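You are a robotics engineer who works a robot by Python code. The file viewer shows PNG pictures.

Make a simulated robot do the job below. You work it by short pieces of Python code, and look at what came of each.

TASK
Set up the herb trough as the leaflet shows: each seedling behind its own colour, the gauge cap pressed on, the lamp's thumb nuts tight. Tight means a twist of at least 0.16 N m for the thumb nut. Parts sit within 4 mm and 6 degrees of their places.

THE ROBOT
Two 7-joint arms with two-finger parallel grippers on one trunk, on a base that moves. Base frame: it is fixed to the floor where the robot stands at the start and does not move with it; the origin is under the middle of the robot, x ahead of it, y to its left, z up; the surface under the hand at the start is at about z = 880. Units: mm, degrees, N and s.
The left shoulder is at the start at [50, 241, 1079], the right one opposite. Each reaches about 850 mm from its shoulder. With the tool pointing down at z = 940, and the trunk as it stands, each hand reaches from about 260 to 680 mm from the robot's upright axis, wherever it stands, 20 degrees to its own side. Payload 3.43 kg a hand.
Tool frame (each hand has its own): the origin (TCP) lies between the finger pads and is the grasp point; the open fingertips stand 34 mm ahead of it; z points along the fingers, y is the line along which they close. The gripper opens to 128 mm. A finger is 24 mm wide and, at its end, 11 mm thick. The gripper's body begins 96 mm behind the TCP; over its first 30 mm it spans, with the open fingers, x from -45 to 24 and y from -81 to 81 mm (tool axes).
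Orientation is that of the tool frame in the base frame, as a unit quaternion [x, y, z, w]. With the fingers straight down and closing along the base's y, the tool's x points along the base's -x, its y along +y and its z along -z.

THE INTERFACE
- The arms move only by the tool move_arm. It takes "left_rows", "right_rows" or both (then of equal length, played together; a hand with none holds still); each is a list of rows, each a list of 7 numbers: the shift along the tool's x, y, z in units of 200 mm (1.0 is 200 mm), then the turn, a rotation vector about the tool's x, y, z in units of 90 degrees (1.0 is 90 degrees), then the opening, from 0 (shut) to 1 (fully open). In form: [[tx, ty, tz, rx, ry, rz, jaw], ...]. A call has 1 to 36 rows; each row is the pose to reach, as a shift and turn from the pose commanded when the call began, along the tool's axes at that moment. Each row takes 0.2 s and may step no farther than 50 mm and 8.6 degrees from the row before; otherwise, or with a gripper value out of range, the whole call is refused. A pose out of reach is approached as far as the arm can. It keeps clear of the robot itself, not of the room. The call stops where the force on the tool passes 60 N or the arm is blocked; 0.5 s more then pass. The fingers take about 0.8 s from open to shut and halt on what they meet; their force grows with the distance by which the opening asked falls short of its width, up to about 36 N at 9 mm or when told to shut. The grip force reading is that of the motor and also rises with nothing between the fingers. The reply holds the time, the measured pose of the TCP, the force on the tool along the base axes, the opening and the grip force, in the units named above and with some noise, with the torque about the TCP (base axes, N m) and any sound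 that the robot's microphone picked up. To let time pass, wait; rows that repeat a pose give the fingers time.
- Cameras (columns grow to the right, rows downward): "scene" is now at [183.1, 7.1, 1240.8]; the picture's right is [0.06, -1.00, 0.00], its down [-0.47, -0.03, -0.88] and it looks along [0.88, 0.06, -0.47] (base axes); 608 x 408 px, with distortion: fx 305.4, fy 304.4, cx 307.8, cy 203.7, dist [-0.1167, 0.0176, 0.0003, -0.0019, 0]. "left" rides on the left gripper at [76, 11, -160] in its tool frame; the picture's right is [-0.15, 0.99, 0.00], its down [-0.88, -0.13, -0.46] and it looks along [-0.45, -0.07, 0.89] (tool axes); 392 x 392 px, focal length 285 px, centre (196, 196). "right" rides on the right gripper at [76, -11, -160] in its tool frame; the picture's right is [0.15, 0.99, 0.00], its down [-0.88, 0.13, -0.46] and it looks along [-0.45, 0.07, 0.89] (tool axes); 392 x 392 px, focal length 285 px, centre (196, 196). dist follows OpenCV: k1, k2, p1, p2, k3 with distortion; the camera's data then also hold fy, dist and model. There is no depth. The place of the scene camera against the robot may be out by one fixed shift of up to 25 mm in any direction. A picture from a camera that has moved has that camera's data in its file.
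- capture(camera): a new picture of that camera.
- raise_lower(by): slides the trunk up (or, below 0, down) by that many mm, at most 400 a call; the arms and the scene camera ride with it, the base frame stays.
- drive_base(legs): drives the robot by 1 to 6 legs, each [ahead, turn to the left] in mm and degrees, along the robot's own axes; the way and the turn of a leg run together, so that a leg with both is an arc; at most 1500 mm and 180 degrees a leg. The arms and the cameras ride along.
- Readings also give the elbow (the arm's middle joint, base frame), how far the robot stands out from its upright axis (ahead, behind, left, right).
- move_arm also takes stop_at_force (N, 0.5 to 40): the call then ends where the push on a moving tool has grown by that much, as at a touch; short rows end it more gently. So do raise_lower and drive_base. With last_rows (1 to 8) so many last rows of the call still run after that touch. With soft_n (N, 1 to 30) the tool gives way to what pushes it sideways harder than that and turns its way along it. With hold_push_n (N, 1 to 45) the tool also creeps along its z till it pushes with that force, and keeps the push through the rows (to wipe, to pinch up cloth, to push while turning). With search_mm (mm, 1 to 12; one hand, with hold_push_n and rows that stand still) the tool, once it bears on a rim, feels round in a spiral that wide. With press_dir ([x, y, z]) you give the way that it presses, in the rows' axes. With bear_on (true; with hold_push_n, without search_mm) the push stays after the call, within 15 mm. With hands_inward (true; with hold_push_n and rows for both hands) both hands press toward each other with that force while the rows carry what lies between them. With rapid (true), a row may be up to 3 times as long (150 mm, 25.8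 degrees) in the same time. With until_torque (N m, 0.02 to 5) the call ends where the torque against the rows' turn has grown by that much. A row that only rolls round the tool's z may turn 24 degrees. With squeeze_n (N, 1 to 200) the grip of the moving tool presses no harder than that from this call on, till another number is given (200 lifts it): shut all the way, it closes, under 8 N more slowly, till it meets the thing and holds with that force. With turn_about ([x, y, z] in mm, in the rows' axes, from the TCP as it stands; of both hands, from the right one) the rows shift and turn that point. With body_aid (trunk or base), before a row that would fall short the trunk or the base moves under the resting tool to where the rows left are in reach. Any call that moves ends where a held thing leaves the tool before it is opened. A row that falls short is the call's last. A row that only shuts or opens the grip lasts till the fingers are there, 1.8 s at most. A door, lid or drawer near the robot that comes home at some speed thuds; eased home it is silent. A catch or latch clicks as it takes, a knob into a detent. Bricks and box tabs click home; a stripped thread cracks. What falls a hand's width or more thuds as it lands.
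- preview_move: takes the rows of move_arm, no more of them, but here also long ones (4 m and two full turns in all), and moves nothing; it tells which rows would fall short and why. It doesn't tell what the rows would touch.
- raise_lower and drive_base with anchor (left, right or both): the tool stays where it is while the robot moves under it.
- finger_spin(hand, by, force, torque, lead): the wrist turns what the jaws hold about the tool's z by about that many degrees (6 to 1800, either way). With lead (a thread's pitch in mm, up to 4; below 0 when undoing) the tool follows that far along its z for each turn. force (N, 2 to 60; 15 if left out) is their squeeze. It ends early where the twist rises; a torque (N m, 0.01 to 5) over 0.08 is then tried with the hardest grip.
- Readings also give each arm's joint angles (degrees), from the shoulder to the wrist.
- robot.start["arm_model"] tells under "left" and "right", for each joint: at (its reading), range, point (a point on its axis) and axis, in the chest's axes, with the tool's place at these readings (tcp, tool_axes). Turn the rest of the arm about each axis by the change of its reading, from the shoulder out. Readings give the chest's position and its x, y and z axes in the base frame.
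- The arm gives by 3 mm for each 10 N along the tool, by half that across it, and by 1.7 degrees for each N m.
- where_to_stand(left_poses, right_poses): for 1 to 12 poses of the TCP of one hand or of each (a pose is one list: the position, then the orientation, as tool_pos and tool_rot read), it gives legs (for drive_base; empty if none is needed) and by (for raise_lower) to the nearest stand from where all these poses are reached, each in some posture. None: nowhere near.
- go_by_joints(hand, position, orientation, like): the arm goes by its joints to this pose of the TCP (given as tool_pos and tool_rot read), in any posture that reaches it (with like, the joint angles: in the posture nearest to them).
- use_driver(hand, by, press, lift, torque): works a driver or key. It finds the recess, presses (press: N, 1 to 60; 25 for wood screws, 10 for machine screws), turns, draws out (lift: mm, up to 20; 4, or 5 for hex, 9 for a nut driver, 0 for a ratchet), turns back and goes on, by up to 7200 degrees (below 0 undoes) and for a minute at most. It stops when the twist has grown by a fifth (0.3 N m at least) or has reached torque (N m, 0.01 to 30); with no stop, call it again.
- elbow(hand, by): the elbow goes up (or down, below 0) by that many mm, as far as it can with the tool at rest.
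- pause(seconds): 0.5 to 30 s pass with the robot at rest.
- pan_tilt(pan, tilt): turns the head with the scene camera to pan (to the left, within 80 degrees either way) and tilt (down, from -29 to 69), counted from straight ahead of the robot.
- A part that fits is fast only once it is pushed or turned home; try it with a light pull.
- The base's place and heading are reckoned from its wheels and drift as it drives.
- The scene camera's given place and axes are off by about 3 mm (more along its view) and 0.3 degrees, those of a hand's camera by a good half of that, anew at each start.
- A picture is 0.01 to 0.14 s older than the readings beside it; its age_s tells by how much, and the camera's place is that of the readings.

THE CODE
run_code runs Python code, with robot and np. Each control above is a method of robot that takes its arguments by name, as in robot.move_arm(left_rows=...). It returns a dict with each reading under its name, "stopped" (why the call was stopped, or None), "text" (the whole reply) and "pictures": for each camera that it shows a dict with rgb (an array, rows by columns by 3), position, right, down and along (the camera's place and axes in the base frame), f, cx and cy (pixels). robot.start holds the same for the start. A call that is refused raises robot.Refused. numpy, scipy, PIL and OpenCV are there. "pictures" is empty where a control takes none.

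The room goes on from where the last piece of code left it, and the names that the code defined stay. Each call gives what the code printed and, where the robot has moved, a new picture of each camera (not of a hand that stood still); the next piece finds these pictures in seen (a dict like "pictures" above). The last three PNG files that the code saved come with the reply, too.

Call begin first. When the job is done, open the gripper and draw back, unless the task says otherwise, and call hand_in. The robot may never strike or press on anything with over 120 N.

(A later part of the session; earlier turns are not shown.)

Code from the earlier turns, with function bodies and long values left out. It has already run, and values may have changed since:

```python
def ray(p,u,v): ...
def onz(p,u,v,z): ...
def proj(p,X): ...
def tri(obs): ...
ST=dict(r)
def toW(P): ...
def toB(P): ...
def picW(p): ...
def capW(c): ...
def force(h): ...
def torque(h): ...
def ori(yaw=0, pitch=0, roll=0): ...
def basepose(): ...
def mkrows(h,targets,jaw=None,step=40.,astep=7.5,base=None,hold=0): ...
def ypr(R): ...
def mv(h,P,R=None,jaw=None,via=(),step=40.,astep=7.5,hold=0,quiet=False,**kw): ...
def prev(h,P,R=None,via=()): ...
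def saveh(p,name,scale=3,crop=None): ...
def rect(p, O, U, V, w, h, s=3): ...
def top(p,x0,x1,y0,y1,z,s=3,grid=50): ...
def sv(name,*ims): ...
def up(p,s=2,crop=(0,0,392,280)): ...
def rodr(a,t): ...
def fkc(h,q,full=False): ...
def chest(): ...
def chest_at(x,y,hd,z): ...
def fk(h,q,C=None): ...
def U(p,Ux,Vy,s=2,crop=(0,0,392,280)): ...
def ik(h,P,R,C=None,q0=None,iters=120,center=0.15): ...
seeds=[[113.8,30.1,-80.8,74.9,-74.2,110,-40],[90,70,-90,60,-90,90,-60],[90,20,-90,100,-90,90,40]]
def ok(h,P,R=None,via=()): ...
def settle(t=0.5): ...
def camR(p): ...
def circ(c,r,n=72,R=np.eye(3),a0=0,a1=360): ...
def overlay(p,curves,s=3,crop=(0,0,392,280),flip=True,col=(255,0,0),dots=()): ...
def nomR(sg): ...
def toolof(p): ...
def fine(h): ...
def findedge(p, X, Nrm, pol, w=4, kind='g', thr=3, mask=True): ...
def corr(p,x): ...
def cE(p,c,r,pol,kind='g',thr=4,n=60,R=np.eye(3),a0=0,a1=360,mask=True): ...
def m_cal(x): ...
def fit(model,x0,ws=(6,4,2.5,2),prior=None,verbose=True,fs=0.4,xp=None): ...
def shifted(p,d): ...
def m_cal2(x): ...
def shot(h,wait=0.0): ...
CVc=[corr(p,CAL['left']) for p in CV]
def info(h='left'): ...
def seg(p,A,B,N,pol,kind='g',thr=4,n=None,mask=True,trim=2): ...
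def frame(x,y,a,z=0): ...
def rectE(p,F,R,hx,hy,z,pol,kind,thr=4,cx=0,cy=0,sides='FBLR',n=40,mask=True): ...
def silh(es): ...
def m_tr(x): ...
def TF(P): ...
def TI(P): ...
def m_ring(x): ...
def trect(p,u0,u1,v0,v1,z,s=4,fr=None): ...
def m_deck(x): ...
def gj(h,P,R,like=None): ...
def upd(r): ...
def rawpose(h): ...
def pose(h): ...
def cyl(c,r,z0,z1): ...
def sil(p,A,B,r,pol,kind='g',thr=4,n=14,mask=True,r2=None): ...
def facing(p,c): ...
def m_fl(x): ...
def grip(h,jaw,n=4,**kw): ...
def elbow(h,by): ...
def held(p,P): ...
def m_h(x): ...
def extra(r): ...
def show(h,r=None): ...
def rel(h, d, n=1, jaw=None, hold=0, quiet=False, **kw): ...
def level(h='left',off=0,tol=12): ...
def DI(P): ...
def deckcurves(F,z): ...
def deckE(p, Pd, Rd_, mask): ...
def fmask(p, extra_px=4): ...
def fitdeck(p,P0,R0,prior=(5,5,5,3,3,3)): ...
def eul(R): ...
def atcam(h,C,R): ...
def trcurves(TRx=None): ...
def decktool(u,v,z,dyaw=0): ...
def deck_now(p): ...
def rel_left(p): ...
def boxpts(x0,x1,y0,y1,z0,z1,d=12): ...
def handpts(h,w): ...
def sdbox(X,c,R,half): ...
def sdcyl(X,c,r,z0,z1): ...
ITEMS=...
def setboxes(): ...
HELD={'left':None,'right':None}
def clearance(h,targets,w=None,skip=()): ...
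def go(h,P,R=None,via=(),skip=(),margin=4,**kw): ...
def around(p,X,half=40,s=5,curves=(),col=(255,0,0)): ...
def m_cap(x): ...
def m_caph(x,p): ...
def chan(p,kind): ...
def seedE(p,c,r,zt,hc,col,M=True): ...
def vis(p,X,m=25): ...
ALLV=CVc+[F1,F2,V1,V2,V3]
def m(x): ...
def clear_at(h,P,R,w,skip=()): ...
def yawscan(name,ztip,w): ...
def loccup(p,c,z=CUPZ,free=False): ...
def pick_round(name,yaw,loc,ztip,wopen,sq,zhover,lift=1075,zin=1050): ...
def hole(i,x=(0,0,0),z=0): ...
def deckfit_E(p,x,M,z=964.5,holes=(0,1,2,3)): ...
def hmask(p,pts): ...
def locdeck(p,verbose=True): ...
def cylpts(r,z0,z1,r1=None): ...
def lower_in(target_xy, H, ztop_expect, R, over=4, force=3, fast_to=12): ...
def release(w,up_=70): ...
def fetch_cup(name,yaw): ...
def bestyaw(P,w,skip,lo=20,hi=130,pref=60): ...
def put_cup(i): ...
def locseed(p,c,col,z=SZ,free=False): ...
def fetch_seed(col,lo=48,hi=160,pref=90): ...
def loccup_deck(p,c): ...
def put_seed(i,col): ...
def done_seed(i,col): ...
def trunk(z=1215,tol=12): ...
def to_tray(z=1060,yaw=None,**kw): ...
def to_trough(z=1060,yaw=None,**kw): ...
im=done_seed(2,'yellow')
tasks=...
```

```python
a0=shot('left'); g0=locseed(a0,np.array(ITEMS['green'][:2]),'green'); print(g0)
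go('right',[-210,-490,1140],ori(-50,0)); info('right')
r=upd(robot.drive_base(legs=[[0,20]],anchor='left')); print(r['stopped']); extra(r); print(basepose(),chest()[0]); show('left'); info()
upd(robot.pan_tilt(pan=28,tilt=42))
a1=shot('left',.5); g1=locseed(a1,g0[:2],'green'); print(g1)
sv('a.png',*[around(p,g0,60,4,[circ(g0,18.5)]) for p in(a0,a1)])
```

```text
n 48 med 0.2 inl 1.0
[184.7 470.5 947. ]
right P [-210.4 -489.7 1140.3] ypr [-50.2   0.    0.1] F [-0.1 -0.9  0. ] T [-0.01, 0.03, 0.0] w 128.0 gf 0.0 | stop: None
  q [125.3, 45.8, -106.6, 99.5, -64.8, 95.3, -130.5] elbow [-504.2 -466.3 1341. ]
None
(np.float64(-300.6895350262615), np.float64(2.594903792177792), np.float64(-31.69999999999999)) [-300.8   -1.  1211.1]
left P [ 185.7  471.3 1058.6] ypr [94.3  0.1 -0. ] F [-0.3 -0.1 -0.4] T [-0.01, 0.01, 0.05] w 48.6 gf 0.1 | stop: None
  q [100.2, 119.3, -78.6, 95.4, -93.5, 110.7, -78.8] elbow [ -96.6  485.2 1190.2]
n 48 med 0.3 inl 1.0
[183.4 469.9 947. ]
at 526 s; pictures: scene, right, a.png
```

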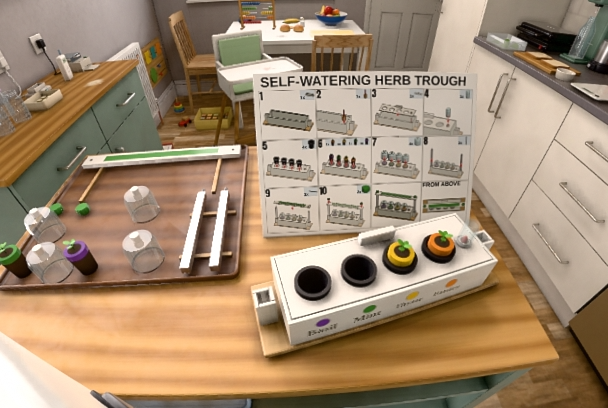

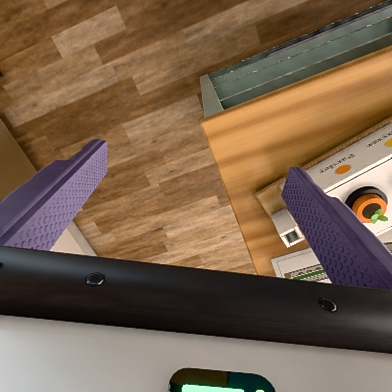

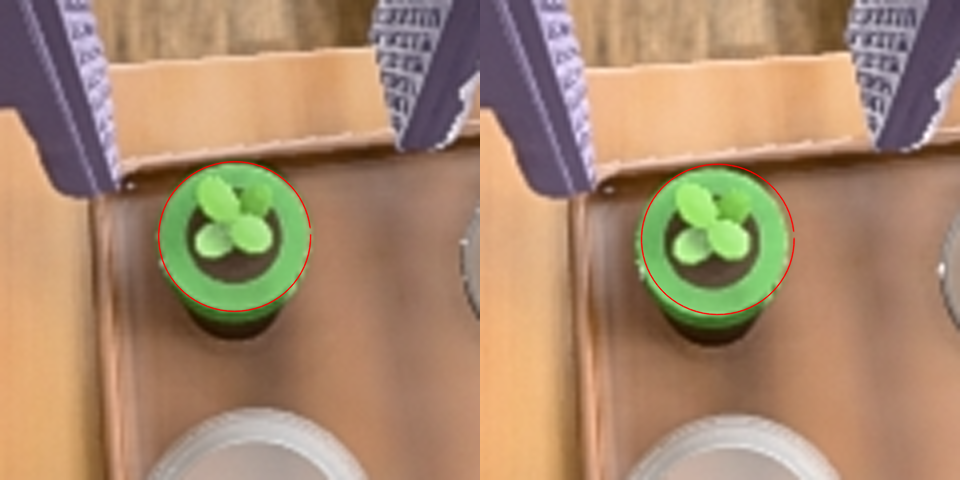

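```python
def lv():
    if 72<ST['left_joint angles'][1]<118: level(tol=8)
def to_tray(z=1060,yaw=None,ymax=330,**kw):
    R=None if yaw is None else ori(yaw,0)
    P=pose('left')[0]
    if P[1]>300: return
    trunk()
    if P[1]<0: go('left',[200,0,max(z,P[2])],R,quiet=True,**kw)
    for W_ in ([235,150],[245,240]):
        if pose('left')[0][1]<W_[1]-20: lv(); go('left',[*W_,min(z,1070)],R,quiet=True,**kw)
    lv()
def to_trough(z=1060,yaw=None,**kw):
    R=None if yaw is None else ori(yaw,0); zl=min(z,1070); trunk()
    for W_ in ([245,310],[245,240],[235,150]):
        if pose('left')[0][1]>W_[1]+20: lv(); go('left',[*W_,zl],R,quiet=True,**kw)
    lv(); go('left',[195,10,z],R,quiet=True,**kw); info()
level()
HS,h=fetch_seed('green',70,160,95)
p=put_seed(1,'green')
```

```text
yaw 94 (23.0, 'dome3')
n 48 med 0.31 inl 0.98
green seen at [184.3 469.7 947. ] shift [-0.  0.] w 48.6
  q [88.8, 122.8, -86.1, 98.2, -89.1, 92.8, -78.8] elbow [-112.6  489.4 1225.1]
left P [182.8 471.5 972.1] ypr [93.7  0.1 -0. ] F [0.8 0.4 0.9] T [0.0, 0.0, -0.01] w 48.6 gf 0.1 | stop: None
n 48 med 0.52 inl 0.6
offset in tool [ 0.6 -1.1 25.1]
n 48 med 0.69 inl 0.56
offset in tool [ 0.8 -0.1 24.1]
left P [182.9 470.6 973.8] ypr [93.9 -0.4  0.1] F [ 0.7 -1.1 -0.2] T [0.02, -0.01, 0.01] w 35.8 gf 7.0 | stop: None
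left P [ 183.8  470.3 1084.6] ypr [93.8 -0.5  0.2] F [ 0.3 -0.1  0.3] T [0.02, 0.01, -0.02] w 35.8 gf 7.2 | stop: None
n 33 med 0.27 inl 1.0
in hand [-0.  -0.1 26.8] [ 0.1 -0.3 26.8]
yaw 92 (10.5, 'handle')
  q [97.2, 57.2, -76.3, 109.0, -79.4, 107.3, 6.1] elbow [ 159.6  295.3 1238.8]
n 64 med 0.1 inl 1.0
cup-nominal [1.9 0.6] seed-cup [-2.1 -0.5]
left P [ 104.2 -124.7 1013. ] ypr [91.8  0.2  0.3] F [0.3 0.8 1.6] T [0.01, 0.0, 0.02] w 35.8 gf 6.7 | stop: stopped in row 11 (left hand): the force on the tool changed by as much as was asked
held point z 986.2 F [-0.3 -0.8  0.3] T [-0.01, -0.0, 0.01] stopped True
at 552 s; pictures: scene, left, b.png, a.png
```

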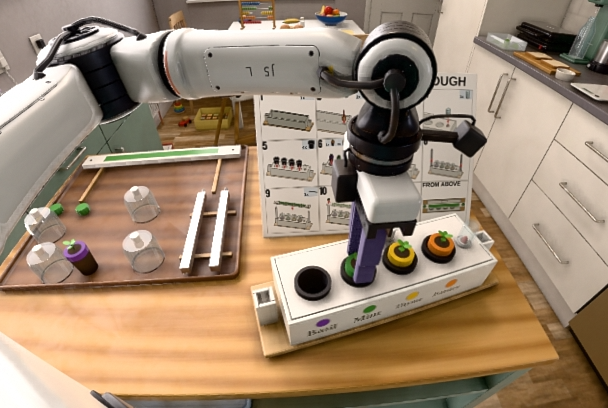

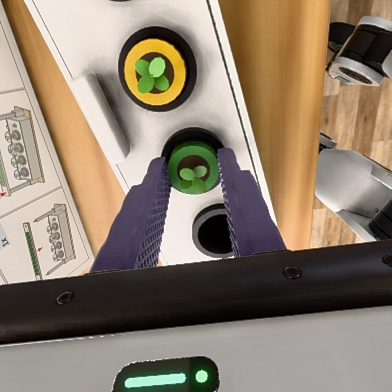

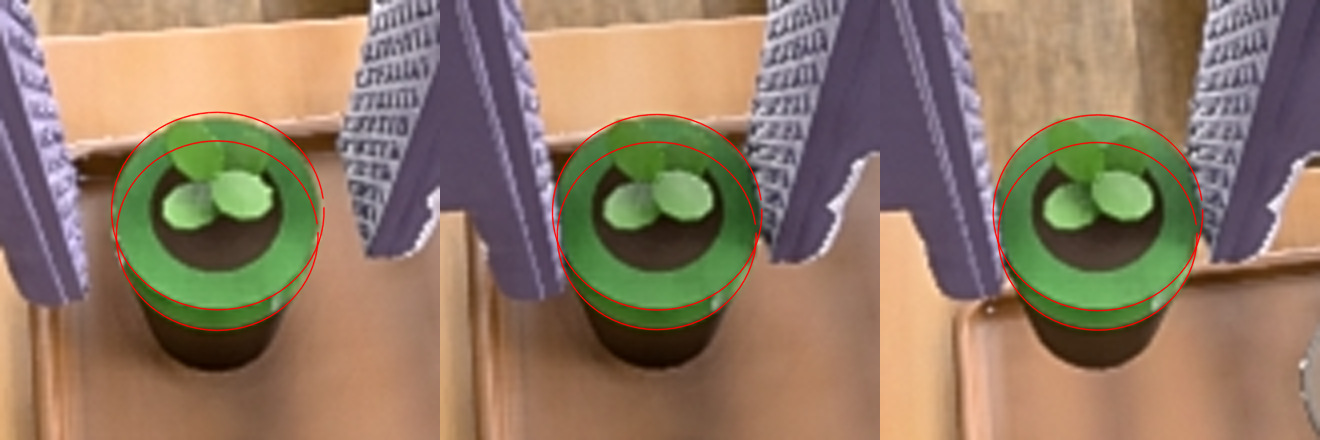

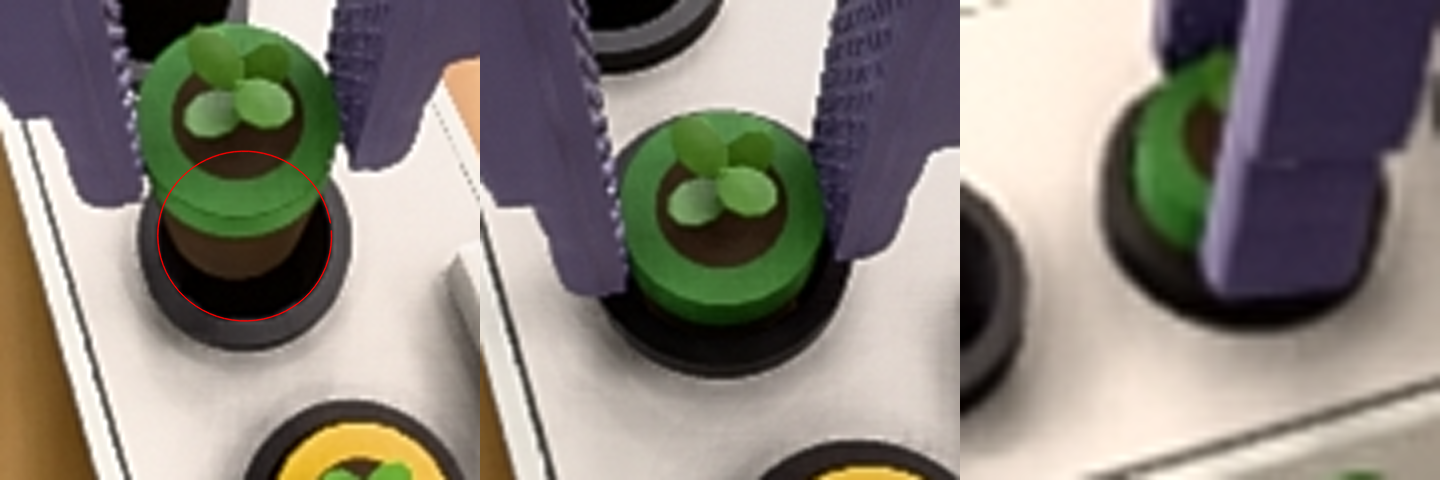

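```python
im=done_seed(1,'green'); sv('c.png',im)
HS,h=fetch_seed('purple',60,160,95)
p=put_seed(0,'purple')
```

```text
left P [ 104.7 -124.8 1013. ] ypr [91.8  0.2  0.3] F [ 0.4  0.8 -0.8] T [-0.01, -0.02, 0.0] w 46.6 gf 0.1 | stop: None
n 113 med 0.26 inl 0.88
n 47 med 0.14 inl 0.87
seed-cup [0.6 1.6] z 985.5467551834399
  q [99.4, 32.0, -81.7, 105.5, -78.2, 100.7, 19.0] elbow [ 174.4  161.2 1259.2]
yaw 96 (26.5, 'dome4')
n 45 med 0.2 inl 0.96
purple seen at [187.1 338.3 947. ] shift [-0.8 -0.8] w 48.5
  q [87.1, 115.3, -83.5, 115.7, -87.2, 93.0, -51.6] elbow [ -77.2  483.2 1226.2]
left P [186.9 340.3 972.1] ypr [95.9  0.1  0.1] F [ 1.1 -0.1  1.1] T [-0.05, -0.03, 0.0] w 48.5 gf 0.0 | stop: None
n 45 med 0.45 inl 0.91
offset in tool [ 1.1  0.3 25.1]
left P [186.9 340.3 972.1] ypr [95.9  0.1  0.1] F [0.1 1.  0.1] T [-0.03, 0.02, 0.0] w 35.4 gf 5.9 | stop: None
left P [ 189.1  340.7 1085.5] ypr [96.   0.1  0.1] F [ 0.4  0.1 -0.5] T [-0.02, -0.01, 0.01] w 35.4 gf 6.4 | stop: None
n 28 med 0.14 inl 0.71
in hand [ 1.2  0.2 25.1] [ 1.2 -0.  25.1]
yaw 92 (30.7, 'in1')
  q [99.7, 57.0, -78.3, 109.2, -78.3, 107.1, 6.2] elbow [ 152.5  294.7 1241.9]
n 60 med 0.1 inl 1.0
cup-nominal [-0.1  0.8] seed-cup [ 0.1 -2.4]
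left P [  90.   -58.2 1011.4] ypr [91.9 -0.3  0.5] F [-1.6  0.7  0.4] T [-0.01, 0.03, -0.01] w 35.4 gf 6.3 | stop: stopped in row 10 (left hand): the force on the tool changed by as much as was asked
held point z 986.3 F [-0.8 -0.4  1.4] T [0.03, 0.01, 0.03] stopped True
at 584 s; pictures: scene, left, c.png, b.png, a.png
```

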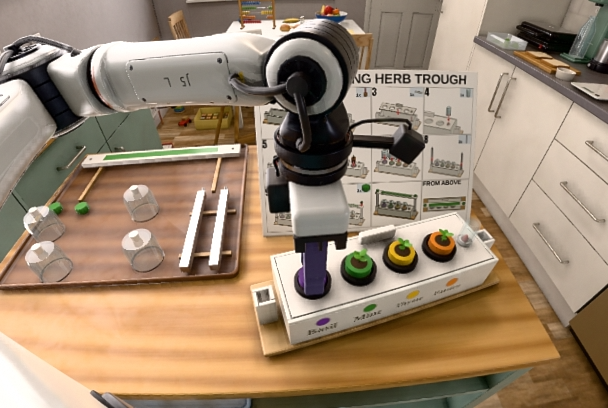

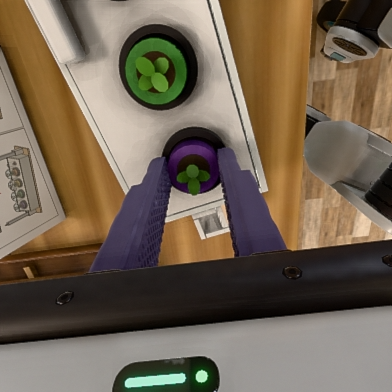

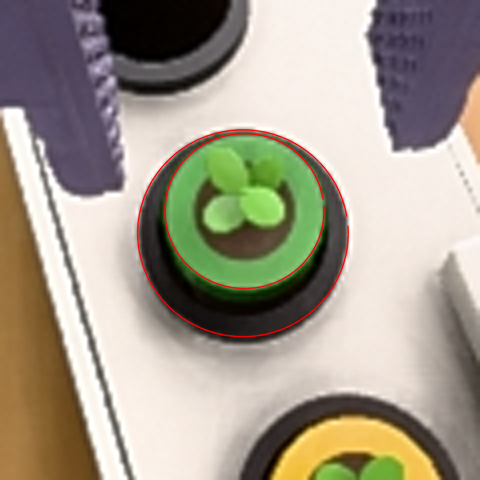

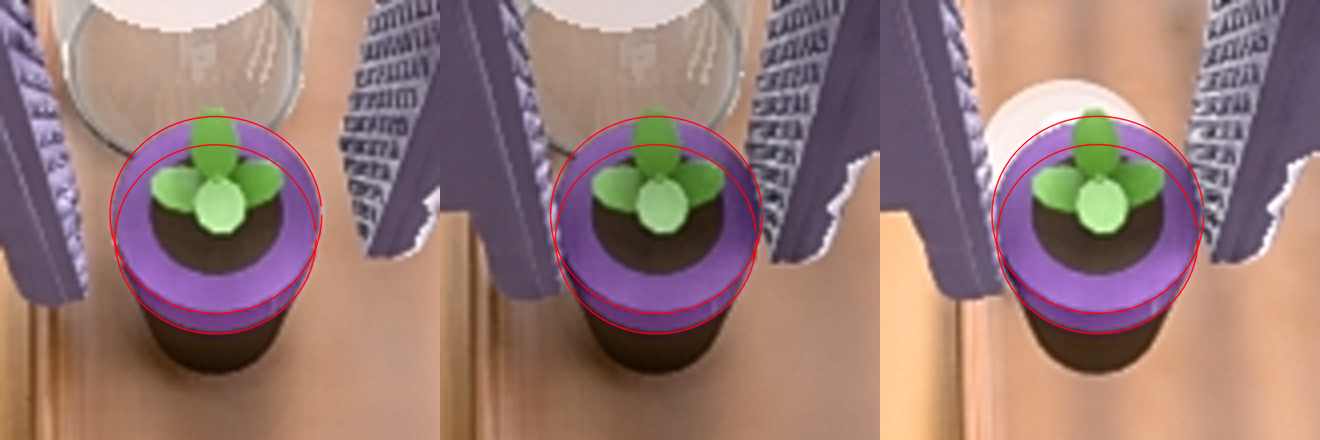

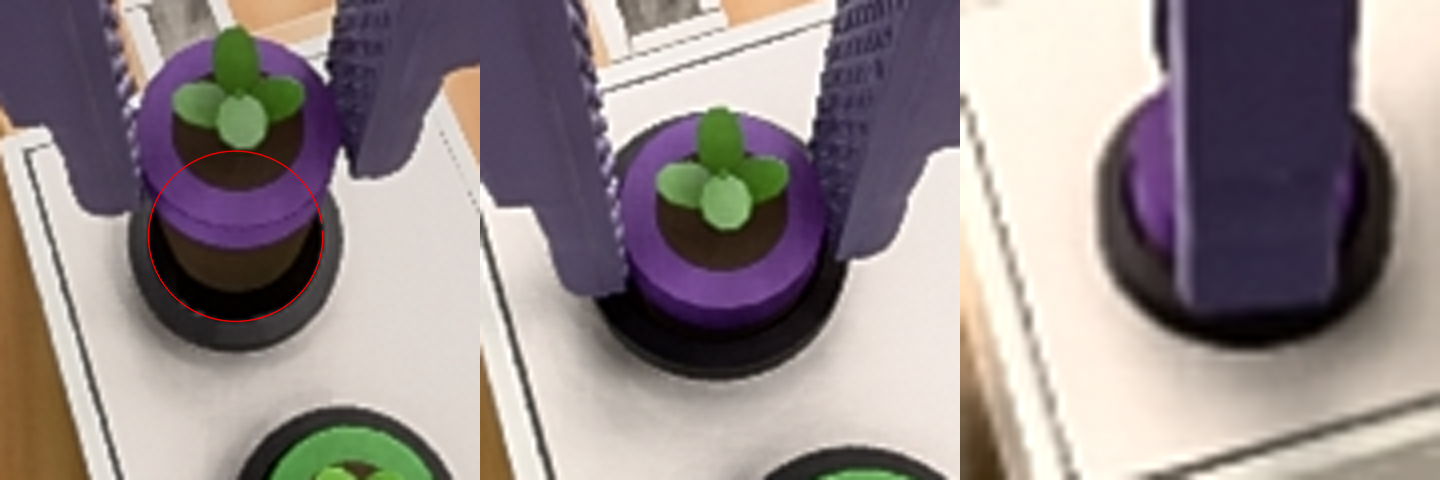

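```python
im=done_seed(0,'purple')
go('left',[135,-165,1120],ori(13,0),jaw=1.0,quiet=True); A1=shot('left',.5)
sv('a.png',up(A1,3))
def domeE(p,c,x,M=True):
    # x: r bottom, z bottom, r knob, z knob
    a=facing(p,[*c,900]); return [cE(p,[*c,x[1]],x[0],1,'rb',3,30,a0=a-80,a1=a+80,mask=M),cE(p,[*c,x[3]],x[2],-1,'g',3,16,a0=a+90,a1=a+270,mask=M)]
DM={}
for n in('dome1','dome2','dome3','dome4'):
    c=ITEMS[n][:2]; vs=[p for p in ALLV if vis(p,[*c,925],35)]
    for p in vs: chan(p,'rb')
    x=fit(lambda x:[e for p in vs for e in domeE(p,x[:2],x[2:])],np.r_[c,29.5,887.5,7,957],ws=(3,2,1.5),prior=[5,5,2,2,2,3]); print(n,len(vs),x.round(1)); DM[n]=x
x=DM['dome1']; cs=[circ([*x[:2],x[3]],x[2]),circ([*x[:2],x[5]],x[4]),circ([*x[:2],x[5]-14],x[4])]
sv('b.png',*[around(CVc[i],[*x[:2],920],55,5,cs) for i in(7,2,11)])
```

```text
left P [  90.   -58.2 1011.4] ypr [91.9 -0.3  0.5] F [-0.   0.3  0.1] T [0.01, -0.02, 0.01] w 45.6 gf 0.1 | stop: None
n 93 med 0.28 inl 0.88
n 48 med 0.18 inl 0.94
seed-cup [0.5 0.5] z 986.7994230678643
  q [97.7, 43.4, -76.8, 119.5, -75.3, 102.8, 22.4] elbow [ 174.7  221.7 1247.1]
n 600 med 0.48 inl 0.73
dome1 14 [332.  277.4  30.  887.9   7.6 955.3]
n 303 med 0.28 inl 0.86
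dome2 7 [205.  232.   29.9 887.6   7.7 955.4]
n 258 med 0.35 inl 0.78
dome3 7 [280.  467.8  29.7 887.8   7.3 958.2]
n 270 med 0.48 inl 0.76
dome4 8 [184.1 402.4  29.  886.7   7.5 958.1]
at 590 s; pictures: scene, left, a.png, b.png
```

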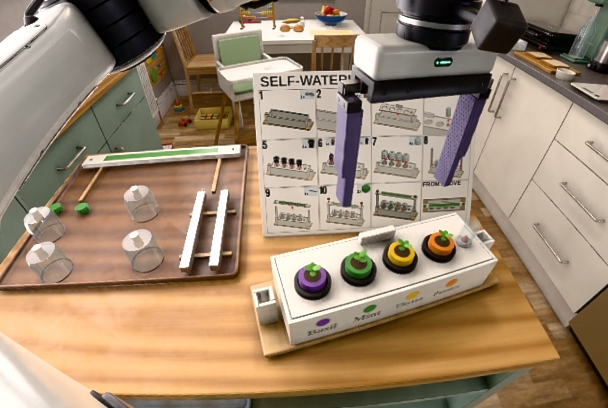

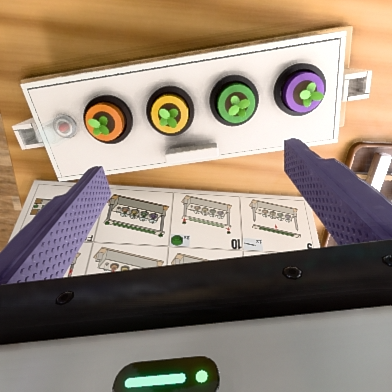

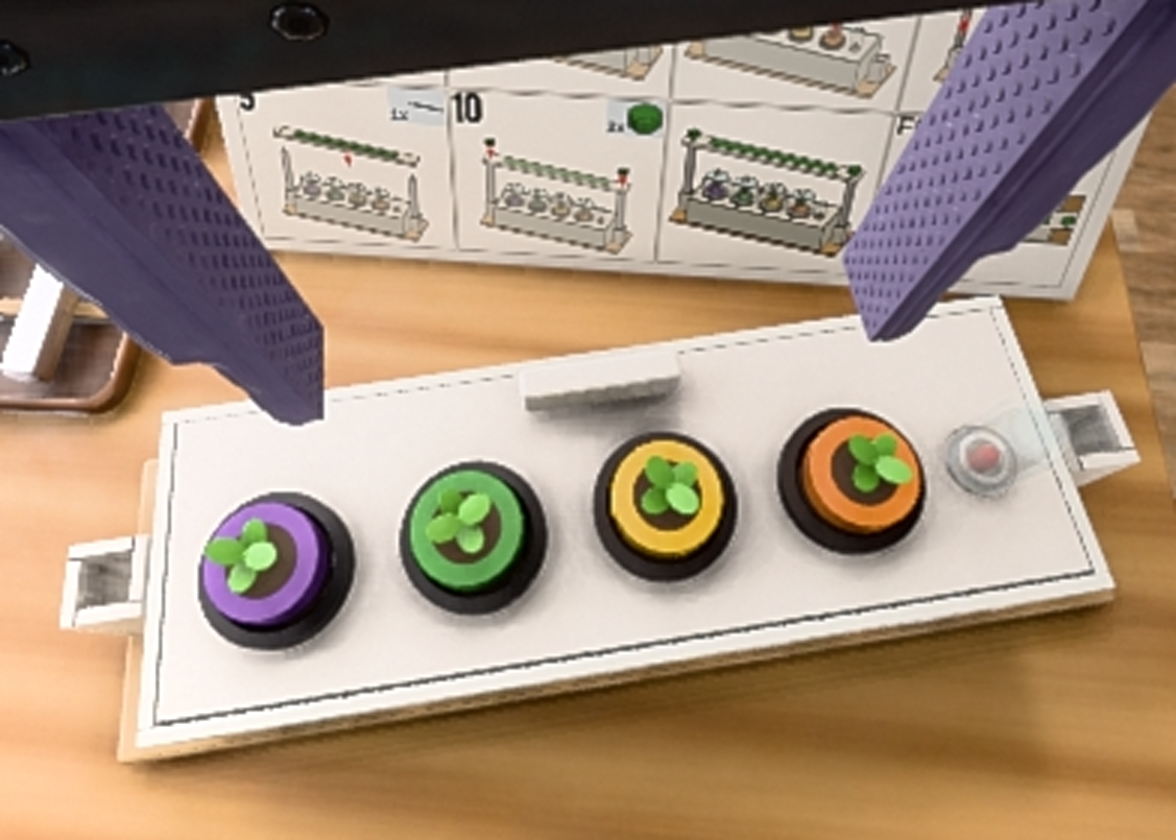

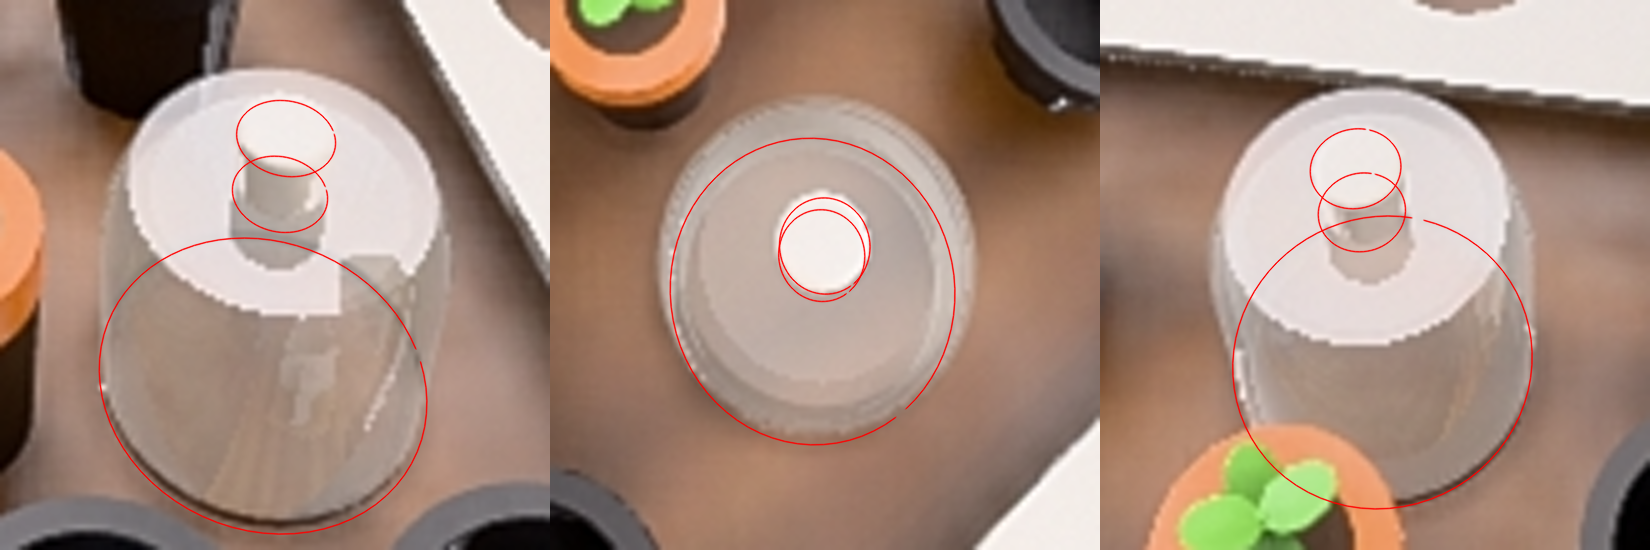

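```python
for n in DM: ITEMS[n][:2]=list(DM[n][:2])
def m(x):
    o=[]
    for n in('dome1','dome2','dome3'):
        c=DM[n][:2]
        for p in [p for p in ALLV if vis(p,[*c,925],35)]:
            a=facing(p,[*c,900]); D=np.linalg.norm(p['position'][:2]-c)
            if D>70: o+=[cE(p,[*c,x[1]],x[0],1,'rb',3,20,a0=a+130,a1=a+230)]+sil(p,[*c,893],[*c,925],x[2],1,'rb',3,r2=x[3])
    return o
print(fit(m,[25.5,940,29.5,29],ws=(4,3,2)))
to_tray(1080,90)
go('left',[*ITEMS['dome2'][:2],1060],ori(90,0),jaw=30/128,quiet=True)
go('left',[*ITEMS['dome2'][:2],998],ori(90,0),quiet=True); p=shot('left',.5); c=ITEMS['dome2'][:2]
sv('a.png',around(p,[*c,925],55,7,[circ([*c,887.5],29.5),circ([*c,940],25.5),circ([*c,956.5],7.3)]),around(p,[*c,925],55,7))
```

```text
n 970 med 0.44 inl 0.78
[ 25.9 941.   29.8  29.4]
at 599 s; pictures: scene, left, a.png
```

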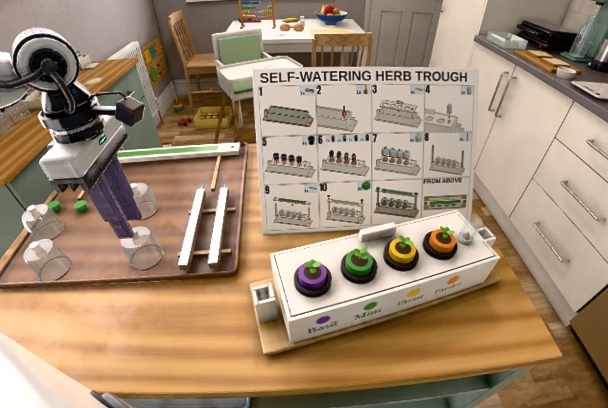

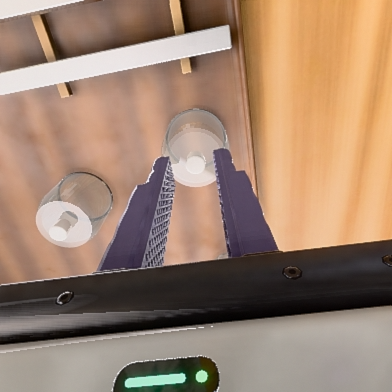

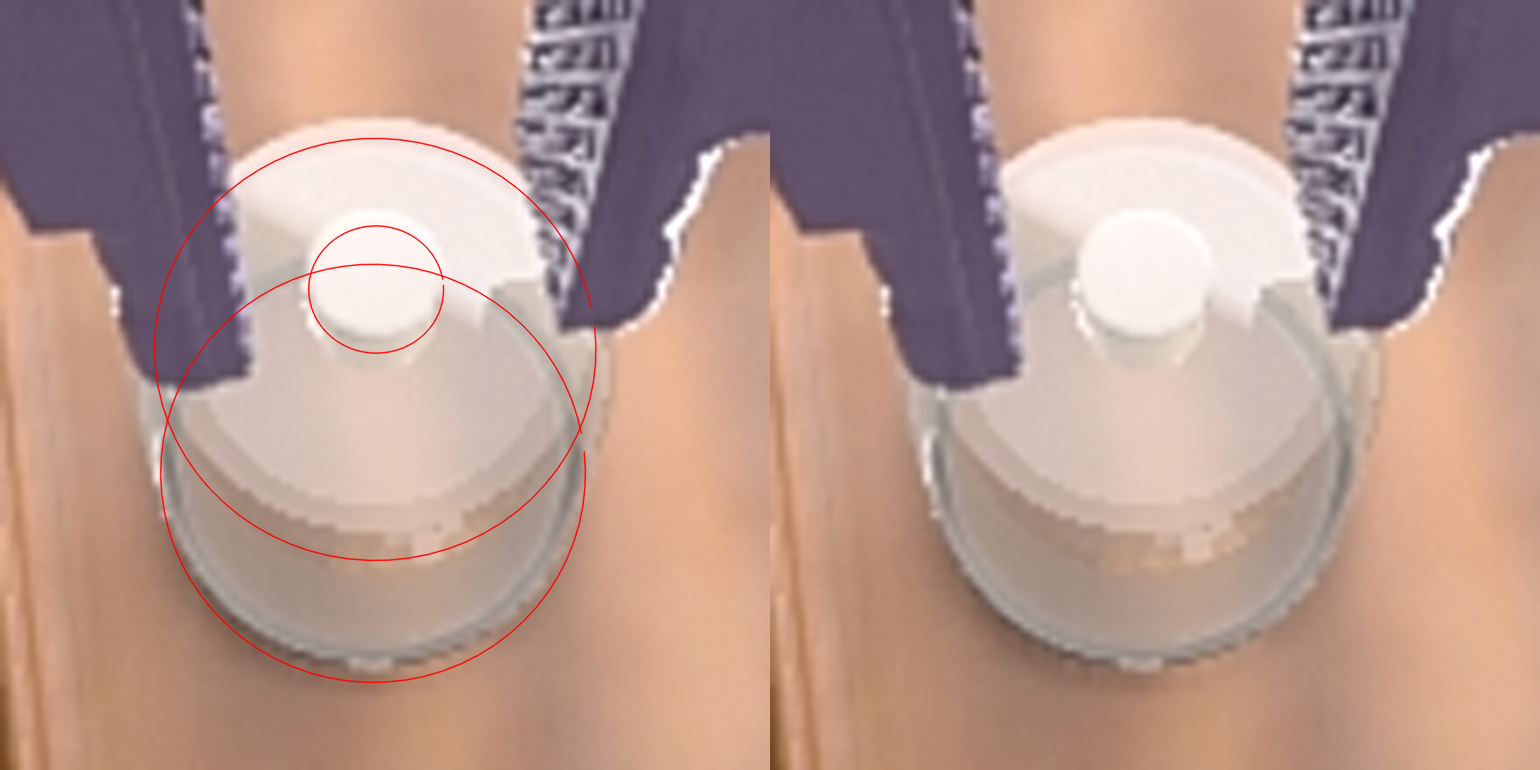

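```python
def domeE2(p,c,z0,M):
    a=facing(p,[*c,900])
    return [cE(p,[*c,z0],29.5,1,'rb',1.5,30,a0=a-75,a1=a+75,mask=M),cE(p,[*c,z0+53.5],25.6,1,'rb',3,24,a0=a+120,a1=a+240,mask=M),cE(p,[*c,z0+69],7.4,-1,'g',2,20,mask=M)]
def locdome(p,c,z0=887.5):
    M=fmask(p,2); chan(p,'rb'); return np.r_[fit(lambda x:domeE2(p,x,z0,M),c,ws=(4,2.5,1.5),prior=[5,5]),z0]
def domecurves(X): return [circ(X,29.5),circ(X+[0,0,53.5],25.6),circ(X+[0,0,69],7.4)]
def fetch_dome(n,y=90):
    to_tray(1085,y)
    X,g,ps=pick_round(n,y,locdome,945,28,14,965,zin=1060)
    rel('left',[0,0,12],3,quiet=True); rel('left',[0,0,95],4); h=shot('left',.5)
    H0=ps[1]['tool'][1].T@(X-ps[1]['tool'][0]); c=held(h,H0); Xh=locdome(h,c[:2],c[2]); H1=h['tool'][1].T@(Xh-h['tool'][0]); print('in hand',H0,H1)
    sv('b.png',*[around(p,held(p,[0,0,50]),55,4,domecurves(c)) for p,c in zip(ps[1:]+[h],[X,X,Xh])])
    assert np.linalg.norm(H0-H1)<2.5 and 11<h['w']<16
    ITEMS.pop(n); HELD['left']=np.vstack([cylpts(26,38,91,29.5),cylpts(7,22,38)])
    return H1,h
HM,h=fetch_dome('dome2')
```

```text
n 62 med 0.11 inl 0.98
dome2 seen at [204.7 232.8 887.5] shift [-0.3  0.9] w 27.9
  q [84.6, 99.1, -78.2, 119.3, -86.2, 95.5, -37.5] elbow [   8.2  456.5 1205.7]
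left P [205.8 231.4 978.1] ypr [90.1  0.2 -0.3] F [0.3 0.3 0.4] T [0.02, 0.01, 0.01] w 27.9 gf 0.1 | stop: None
n 60 med 0.18 inl 0.92
offset in tool [-0.4 -0.1 90.6]
left P [205.8 231.4 978. ] ypr [90.1  0.2 -0.3] F [-0.2 -0.1  0.6] T [0.01, 0.0, 0.0] w 14.4 gf 13.6 | stop: None
left P [ 206.4  232.6 1086. ] ypr [90.2  0.2 -0.2] F [-0.6  0.4 -0.1] T [-0.0, 0.03, 0.02] w 14.4 gf 14.1 | stop: None
n 39 med 0.16 inl 0.97
in hand [-0.1  0.4 90.6] [ 0.   0.3 90.6]
at 608 s; pictures: scene, left, b.png
```

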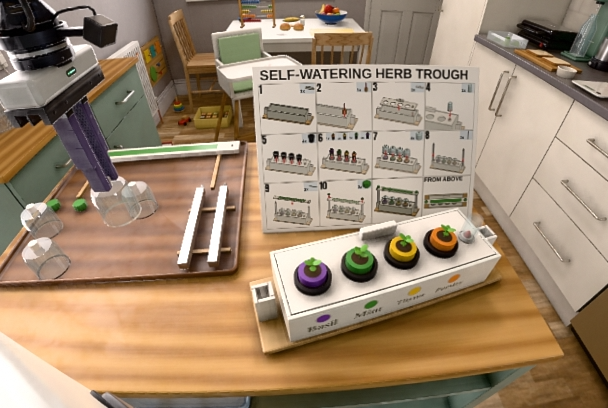

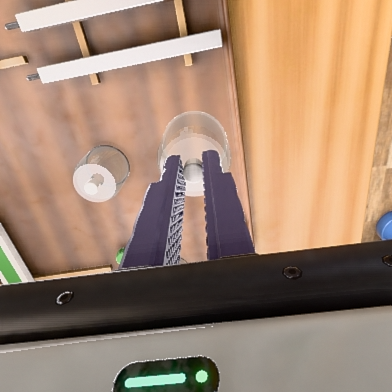

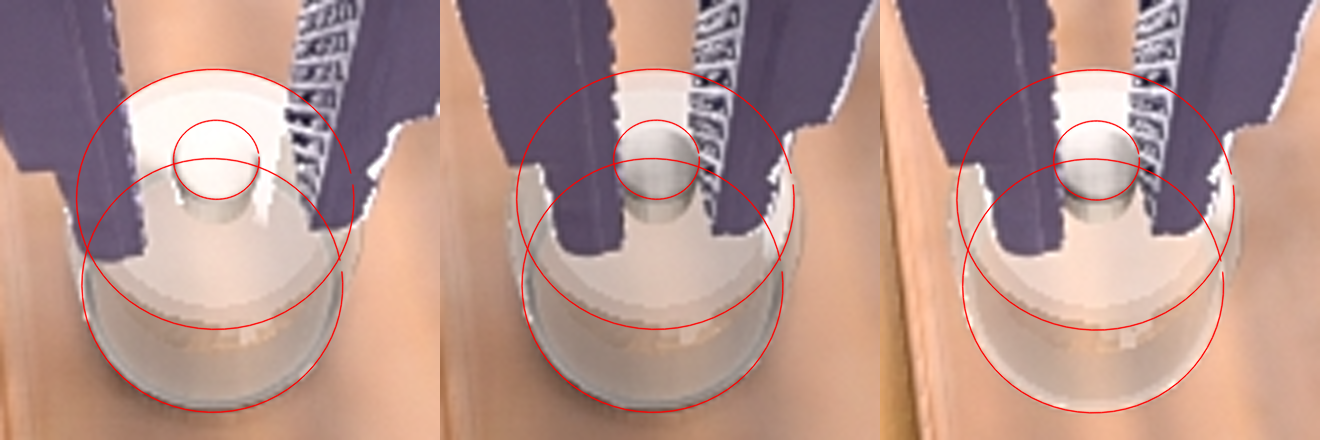

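```python
def loccup_thru(p,c):
    M=fmask(p,2)
    def mod(x):
        a=facing(p,[*x,974.5])
        return [cE(p,[*x,974.5],25.3,1,'g',8,30,a0=a+100,a1=a+260,mask=M),cE(p,[*x,964.5],25.3,1,'g',8,40,a0=a-85,a1=a+85,mask=M)]
    return fit(mod,c[:2],ws=(4,2.5,1.5),prior=[5,5])
def put_dome(i,y=60):
    R=ori(y,0)
    to_trough(1108,y)
    go('left',hole(i,z=1108),R,quiet=True)
    go('left',hole(i,z=1008)-R@HM,R,step=10,quiet=True,skip=('s%d'%i,)); p=shot('left',.5)
    c=loccup_thru(p,hole(i)); print('cup-nominal',c-hole(i)[:2],'dome-cup',held(p,HM)[:2]-c); assert fit.inl>0.7 and fit.n>25 and np.abs(c-hole(i)[:2]).max()<4.5
    d=c-held(p,HM)[:2]; rel('left',[*d,0],1,hold=1,quiet=True)
    r=rel('left',[0,0,-(held(p,HM)[2]-980)],7,stop_at_force=2.5,quiet=True); assert not r['stopped']
    p1=shot('left',.5); c=loccup_thru(p1,c); print('dome-cup',held(p1,HM)[:2]-c,'z',held(p1,HM)[2]); assert fit.inl>0.7 and fit.n>25
    p2=lower_in(c,HM,964.5,R,over=4,force=2.5,fast_to=17)
    c2=loccup_thru(p2,c); print('dome-cup',held(p2,HM)[:2]-c2)
    sv('a.png',around(p1,hole(i,z=975),55,4,[circ([*c,964.5],25.3),circ(held(p1,HM),29.5)]),around(p2,hole(i,z=975),55,4),around(shot('scene'),hole(i,z=985)+[-8,0,0],35,7))
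    return p2
p=put_dome(3)
```

```text
q [101.9, 56.9, -80.1, 108.1, -77.2, 107.0, -34.3] elbow [ 155.5  294.  1250.6]
n 47 med 0.19 inl 0.85
cup-nominal [-0.4  1.7] dome-cup [-0.2 -2. ]
n 43 med 0.13 inl 0.95
dome-cup [-0.6 -0.5] z 980.5200572089785
left P [ 133.  -258.2 1056. ] ypr [60.1  0.   0.1] F [0.5 0.5 0. ] T [0.01, -0.02, -0.01] w 14.4 gf 13.9 | stop: stopped in row 13 (left hand): the force on the tool changed by as much as was asked
held point z 965.4 F [ 0.8 -0.4  0. ] T [0.0, -0.03, 0.0] stopped True
n 42 med 0.41 inl 0.86
dome-cup [1.1 0.8]
at 622 s; pictures: scene, right, left, a.png
```

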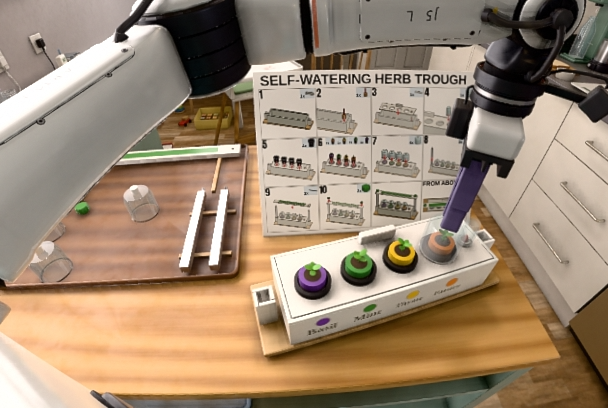

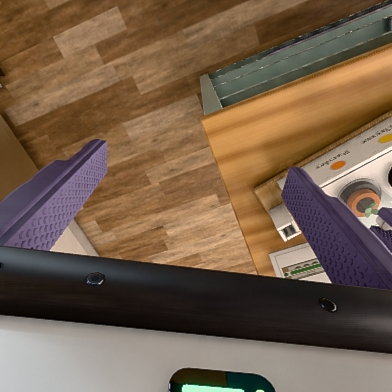

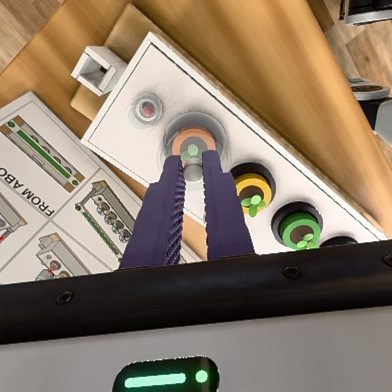

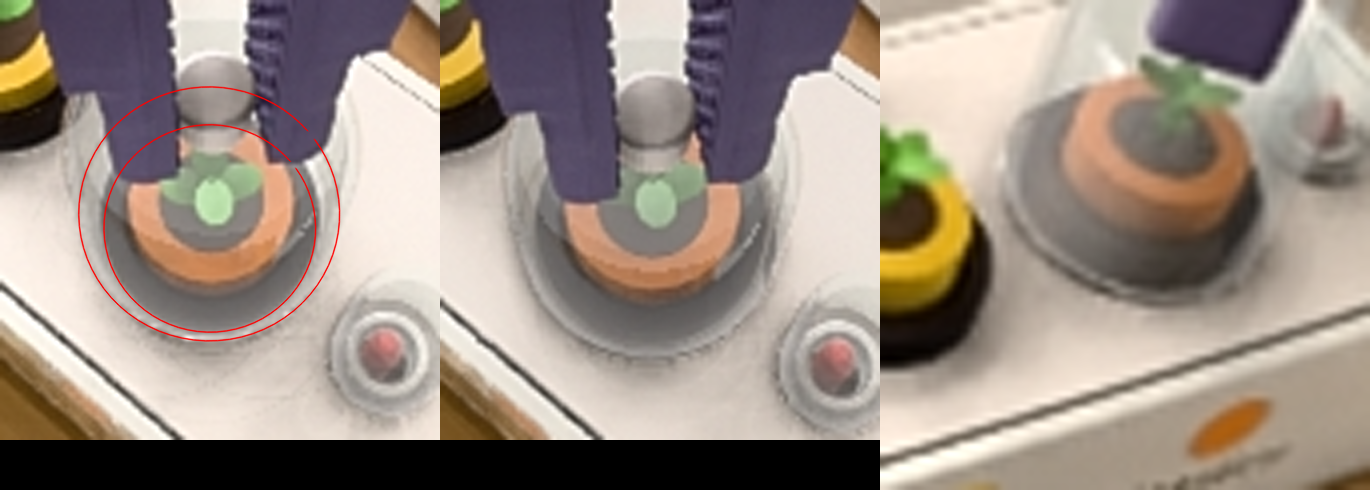

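```python
def done_dome(i):
    q=release(28,50); ITEMS['d%d'%i]=[*hole(i)[:2],30,964,1019]; ITEMS['k%d'%i]=[*hole(i)[:2],8,964,1035]
    c=loccup_thru(q,hole(i)); return around(q,hole(i,z=985),55,5,[circ([*c,964.5],29.5),circ([*c,1033.5],7.4)])
sv('c.png',done_dome(3))
HM,h=fetch_dome('dome1')
p=put_dome(2)
```

```text
left P [ 132.9 -258.3 1056.1] ypr [60.1  0.1  0.1] F [-0.4 -0.3  0.6] T [0.03, -0.03, 0.0] w 28.2 gf 0.1 | stop: None
n 51 med 0.11 inl 0.96
n 62 med 0.2 inl 0.94
dome1 seen at [331.2 277.8 887.5] shift [-0.8  0.4] w 28.2
  q [83.4, 85.9, -78.6, 86.1, -91.5, 94.9, -58.1] elbow [  67.8  419.7 1207.5]
left P [329.7 279.7 977.4] ypr [90.4 -0.  -0.2] F [-0.1 -0.3 -0.2] T [-0.02, 0.06, 0.02] w 28.2 gf 0.2 | stop: None
n 60 med 0.14 inl 0.9
offset in tool [ 1.  -0.9 89.9]
n 62 med 0.14 inl 0.89
offset in tool [-0.6  0.  90.3]
left P [333.4 278.5 977.9] ypr [90.4 -0.1  0.3] F [-0.5  0.8 -0.5] T [-0.03, -0.0, -0.02] w 14.4 gf 13.9 | stop: None
left P [ 332.2  279.  1086.2] ypr [90.3 -0.   0.2] F [ 0.3  0.1 -0.4] T [0.01, 0.01, 0.03] w 14.4 gf 14.0 | stop: None
n 40 med 0.19 inl 0.92
in hand [-0.5  0.4 90.3] [-0.9 -0.3 90.3]
  q [101.5, 56.8, -79.3, 107.9, -77.5, 107.2, -34.0] elbow [ 154.8  293.9 1249.1]
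n 46 med 0.2 inl 0.89
cup-nominal [1.  1.3] dome-cup [-2. -0.]
n 44 med 0.17 inl 0.91
dome-cup [ 0.3 -0.5] z 981.452347814972
left P [ 120.  -192.6 1053.9] ypr [59.9  0.2  0. ] F [-0.4  0.2  0.4] T [0.02, -0.02, 0.0] w 14.4 gf 13.6 | stop: stopped in row 13 (left hand): the force on the tool changed by as much as was asked
held point z 963.6 F [0.1 1.2 0.9] T [0.03, -0.04, 0.0] stopped True
n 39 med 0.19 inl 0.97
dome-cup [0.7 0.8]
at 653 s; pictures: scene, left, c.png, b.png, a.png
```

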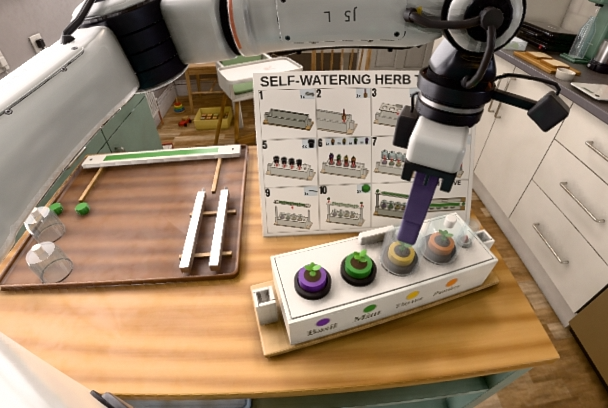

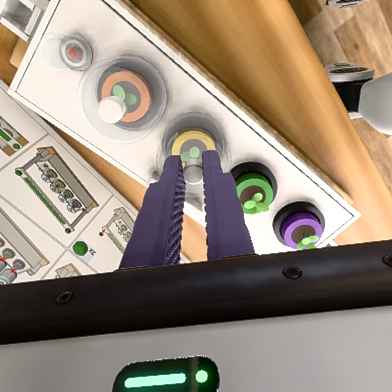

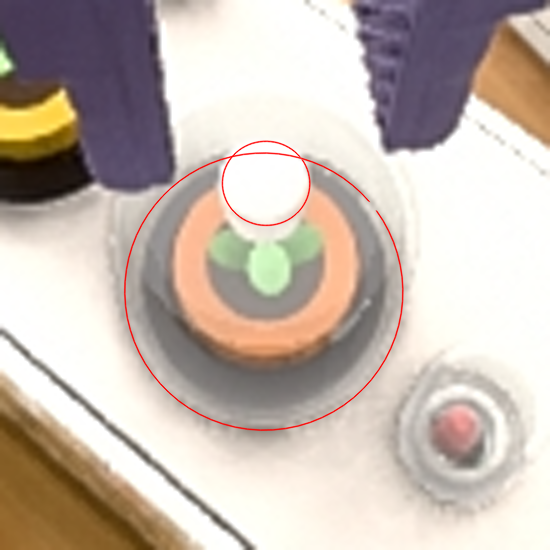

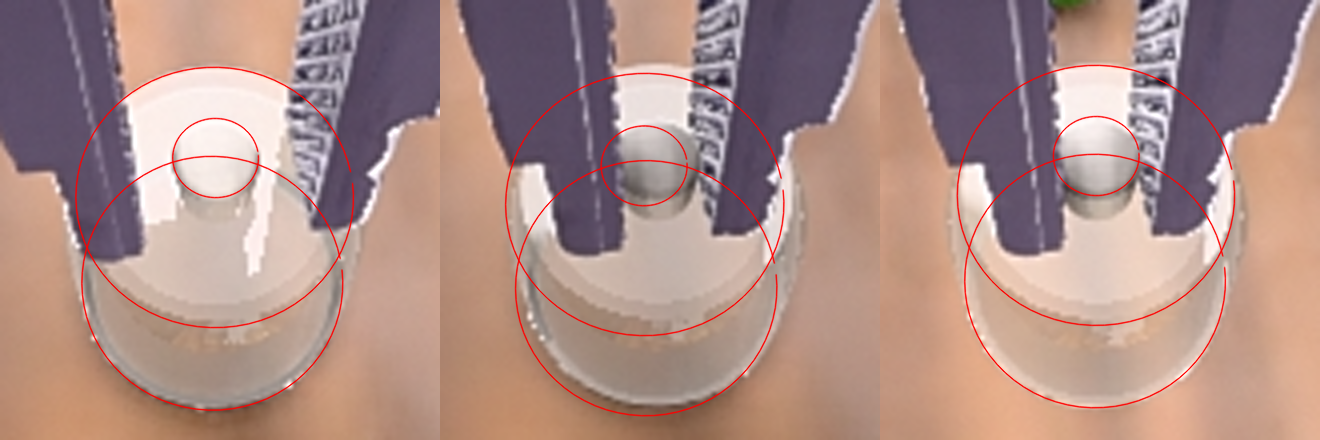

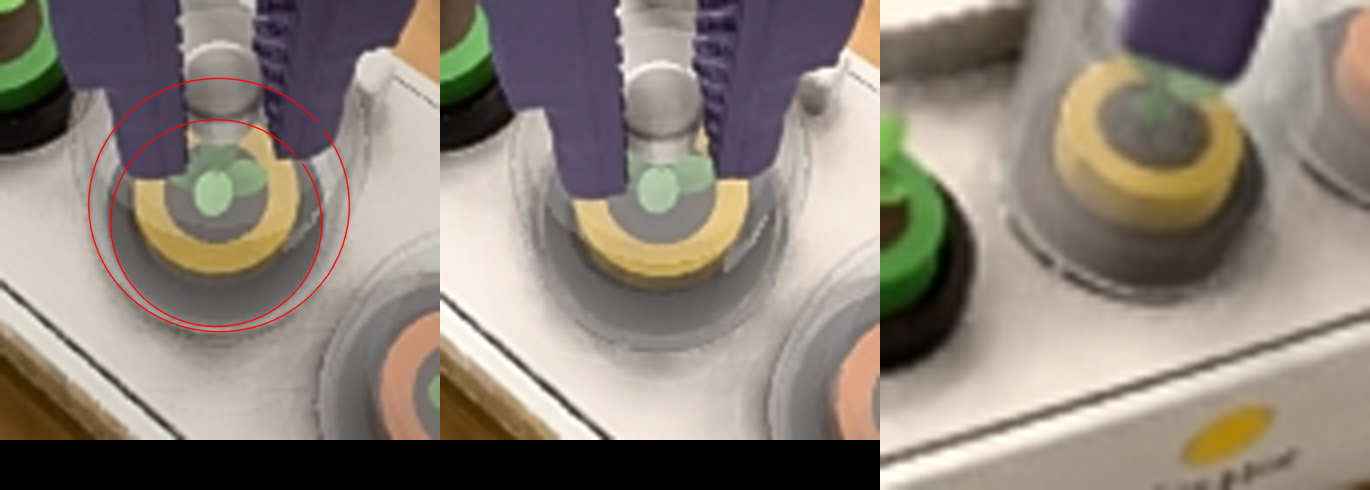

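```python
sv('c.png',done_dome(2))
HM,h=fetch_dome('dome4')
p=put_dome(1)
```

```text
left P [ 120.1 -192.6 1053.9] ypr [59.9  0.1  0. ] F [-0.3 -0.8  0.8] T [-0.02, 0.01, -0.03] w 28.4 gf 0.1 | stop: None
n 53 med 0.1 inl 0.92
n 61 med 0.1 inl 0.9
dome4 seen at [182.4 403.5 887.5] shift [-1.7  1.1] w 28.4
  q [77.1, 121.2, -77.3, 108.6, -83.4, 89.8, -70.1] elbow [-101.   485.3 1236.8]
left P [182.5 403.1 978. ] ypr [89.8  0.3  0.2] F [-0.4 -0.1 -1.2] T [-0.0, 0.02, -0.04] w 28.4 gf 0.1 | stop: None
n 60 med 0.16 inl 0.85
offset in tool [ 0.1 -0.1 90.5]
left P [183.  402.2 978.8] ypr [89.7  0.2 -0.3] F [-0.6  0.5 -0.2] T [-0.01, 0.02, 0.02] w 14.3 gf 13.4 | stop: None
left P [ 182.9  404.  1086.4] ypr [89.8  0.2  0.1] F [ 0.3  0.  -0.3] T [0.0, -0.02, 0.02] w 14.3 gf 13.6 | stop: None
n 39 med 0.18 inl 0.95
in hand [ 0.5 -0.5 90.5] [ 0.4 -0.1 90.5]
  q [100.6, 56.9, -78.9, 108.3, -77.8, 107.1, -34.1] elbow [ 157.5  294.9 1253.9]
n 54 med 0.18 inl 0.96
cup-nominal [2.  0.4] dome-cup [-0.6  1.8]
n 43 med 0.11 inl 0.93
dome-cup [-0.2 -0.3] z 979.1598586752675
left P [ 104.6 -125.6 1055.8] ypr [59.6 -0.   0. ] F [ 0.8 -0.5 -0.1] T [-0.02, 0.03, 0.0] w 14.3 gf 13.3 | stop: stopped in row 13 (left hand): the force on the tool changed by as much as was asked
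held point z 965.3 F [ 0.3  0.2 -0.9] T [-0.03, -0.04, 0.0] stopped True
n 42 med 0.4 inl 0.83
dome-cup [1.3 0.2]
at 687 s; pictures: scene, right, left, c.png, b.png, a.png
```

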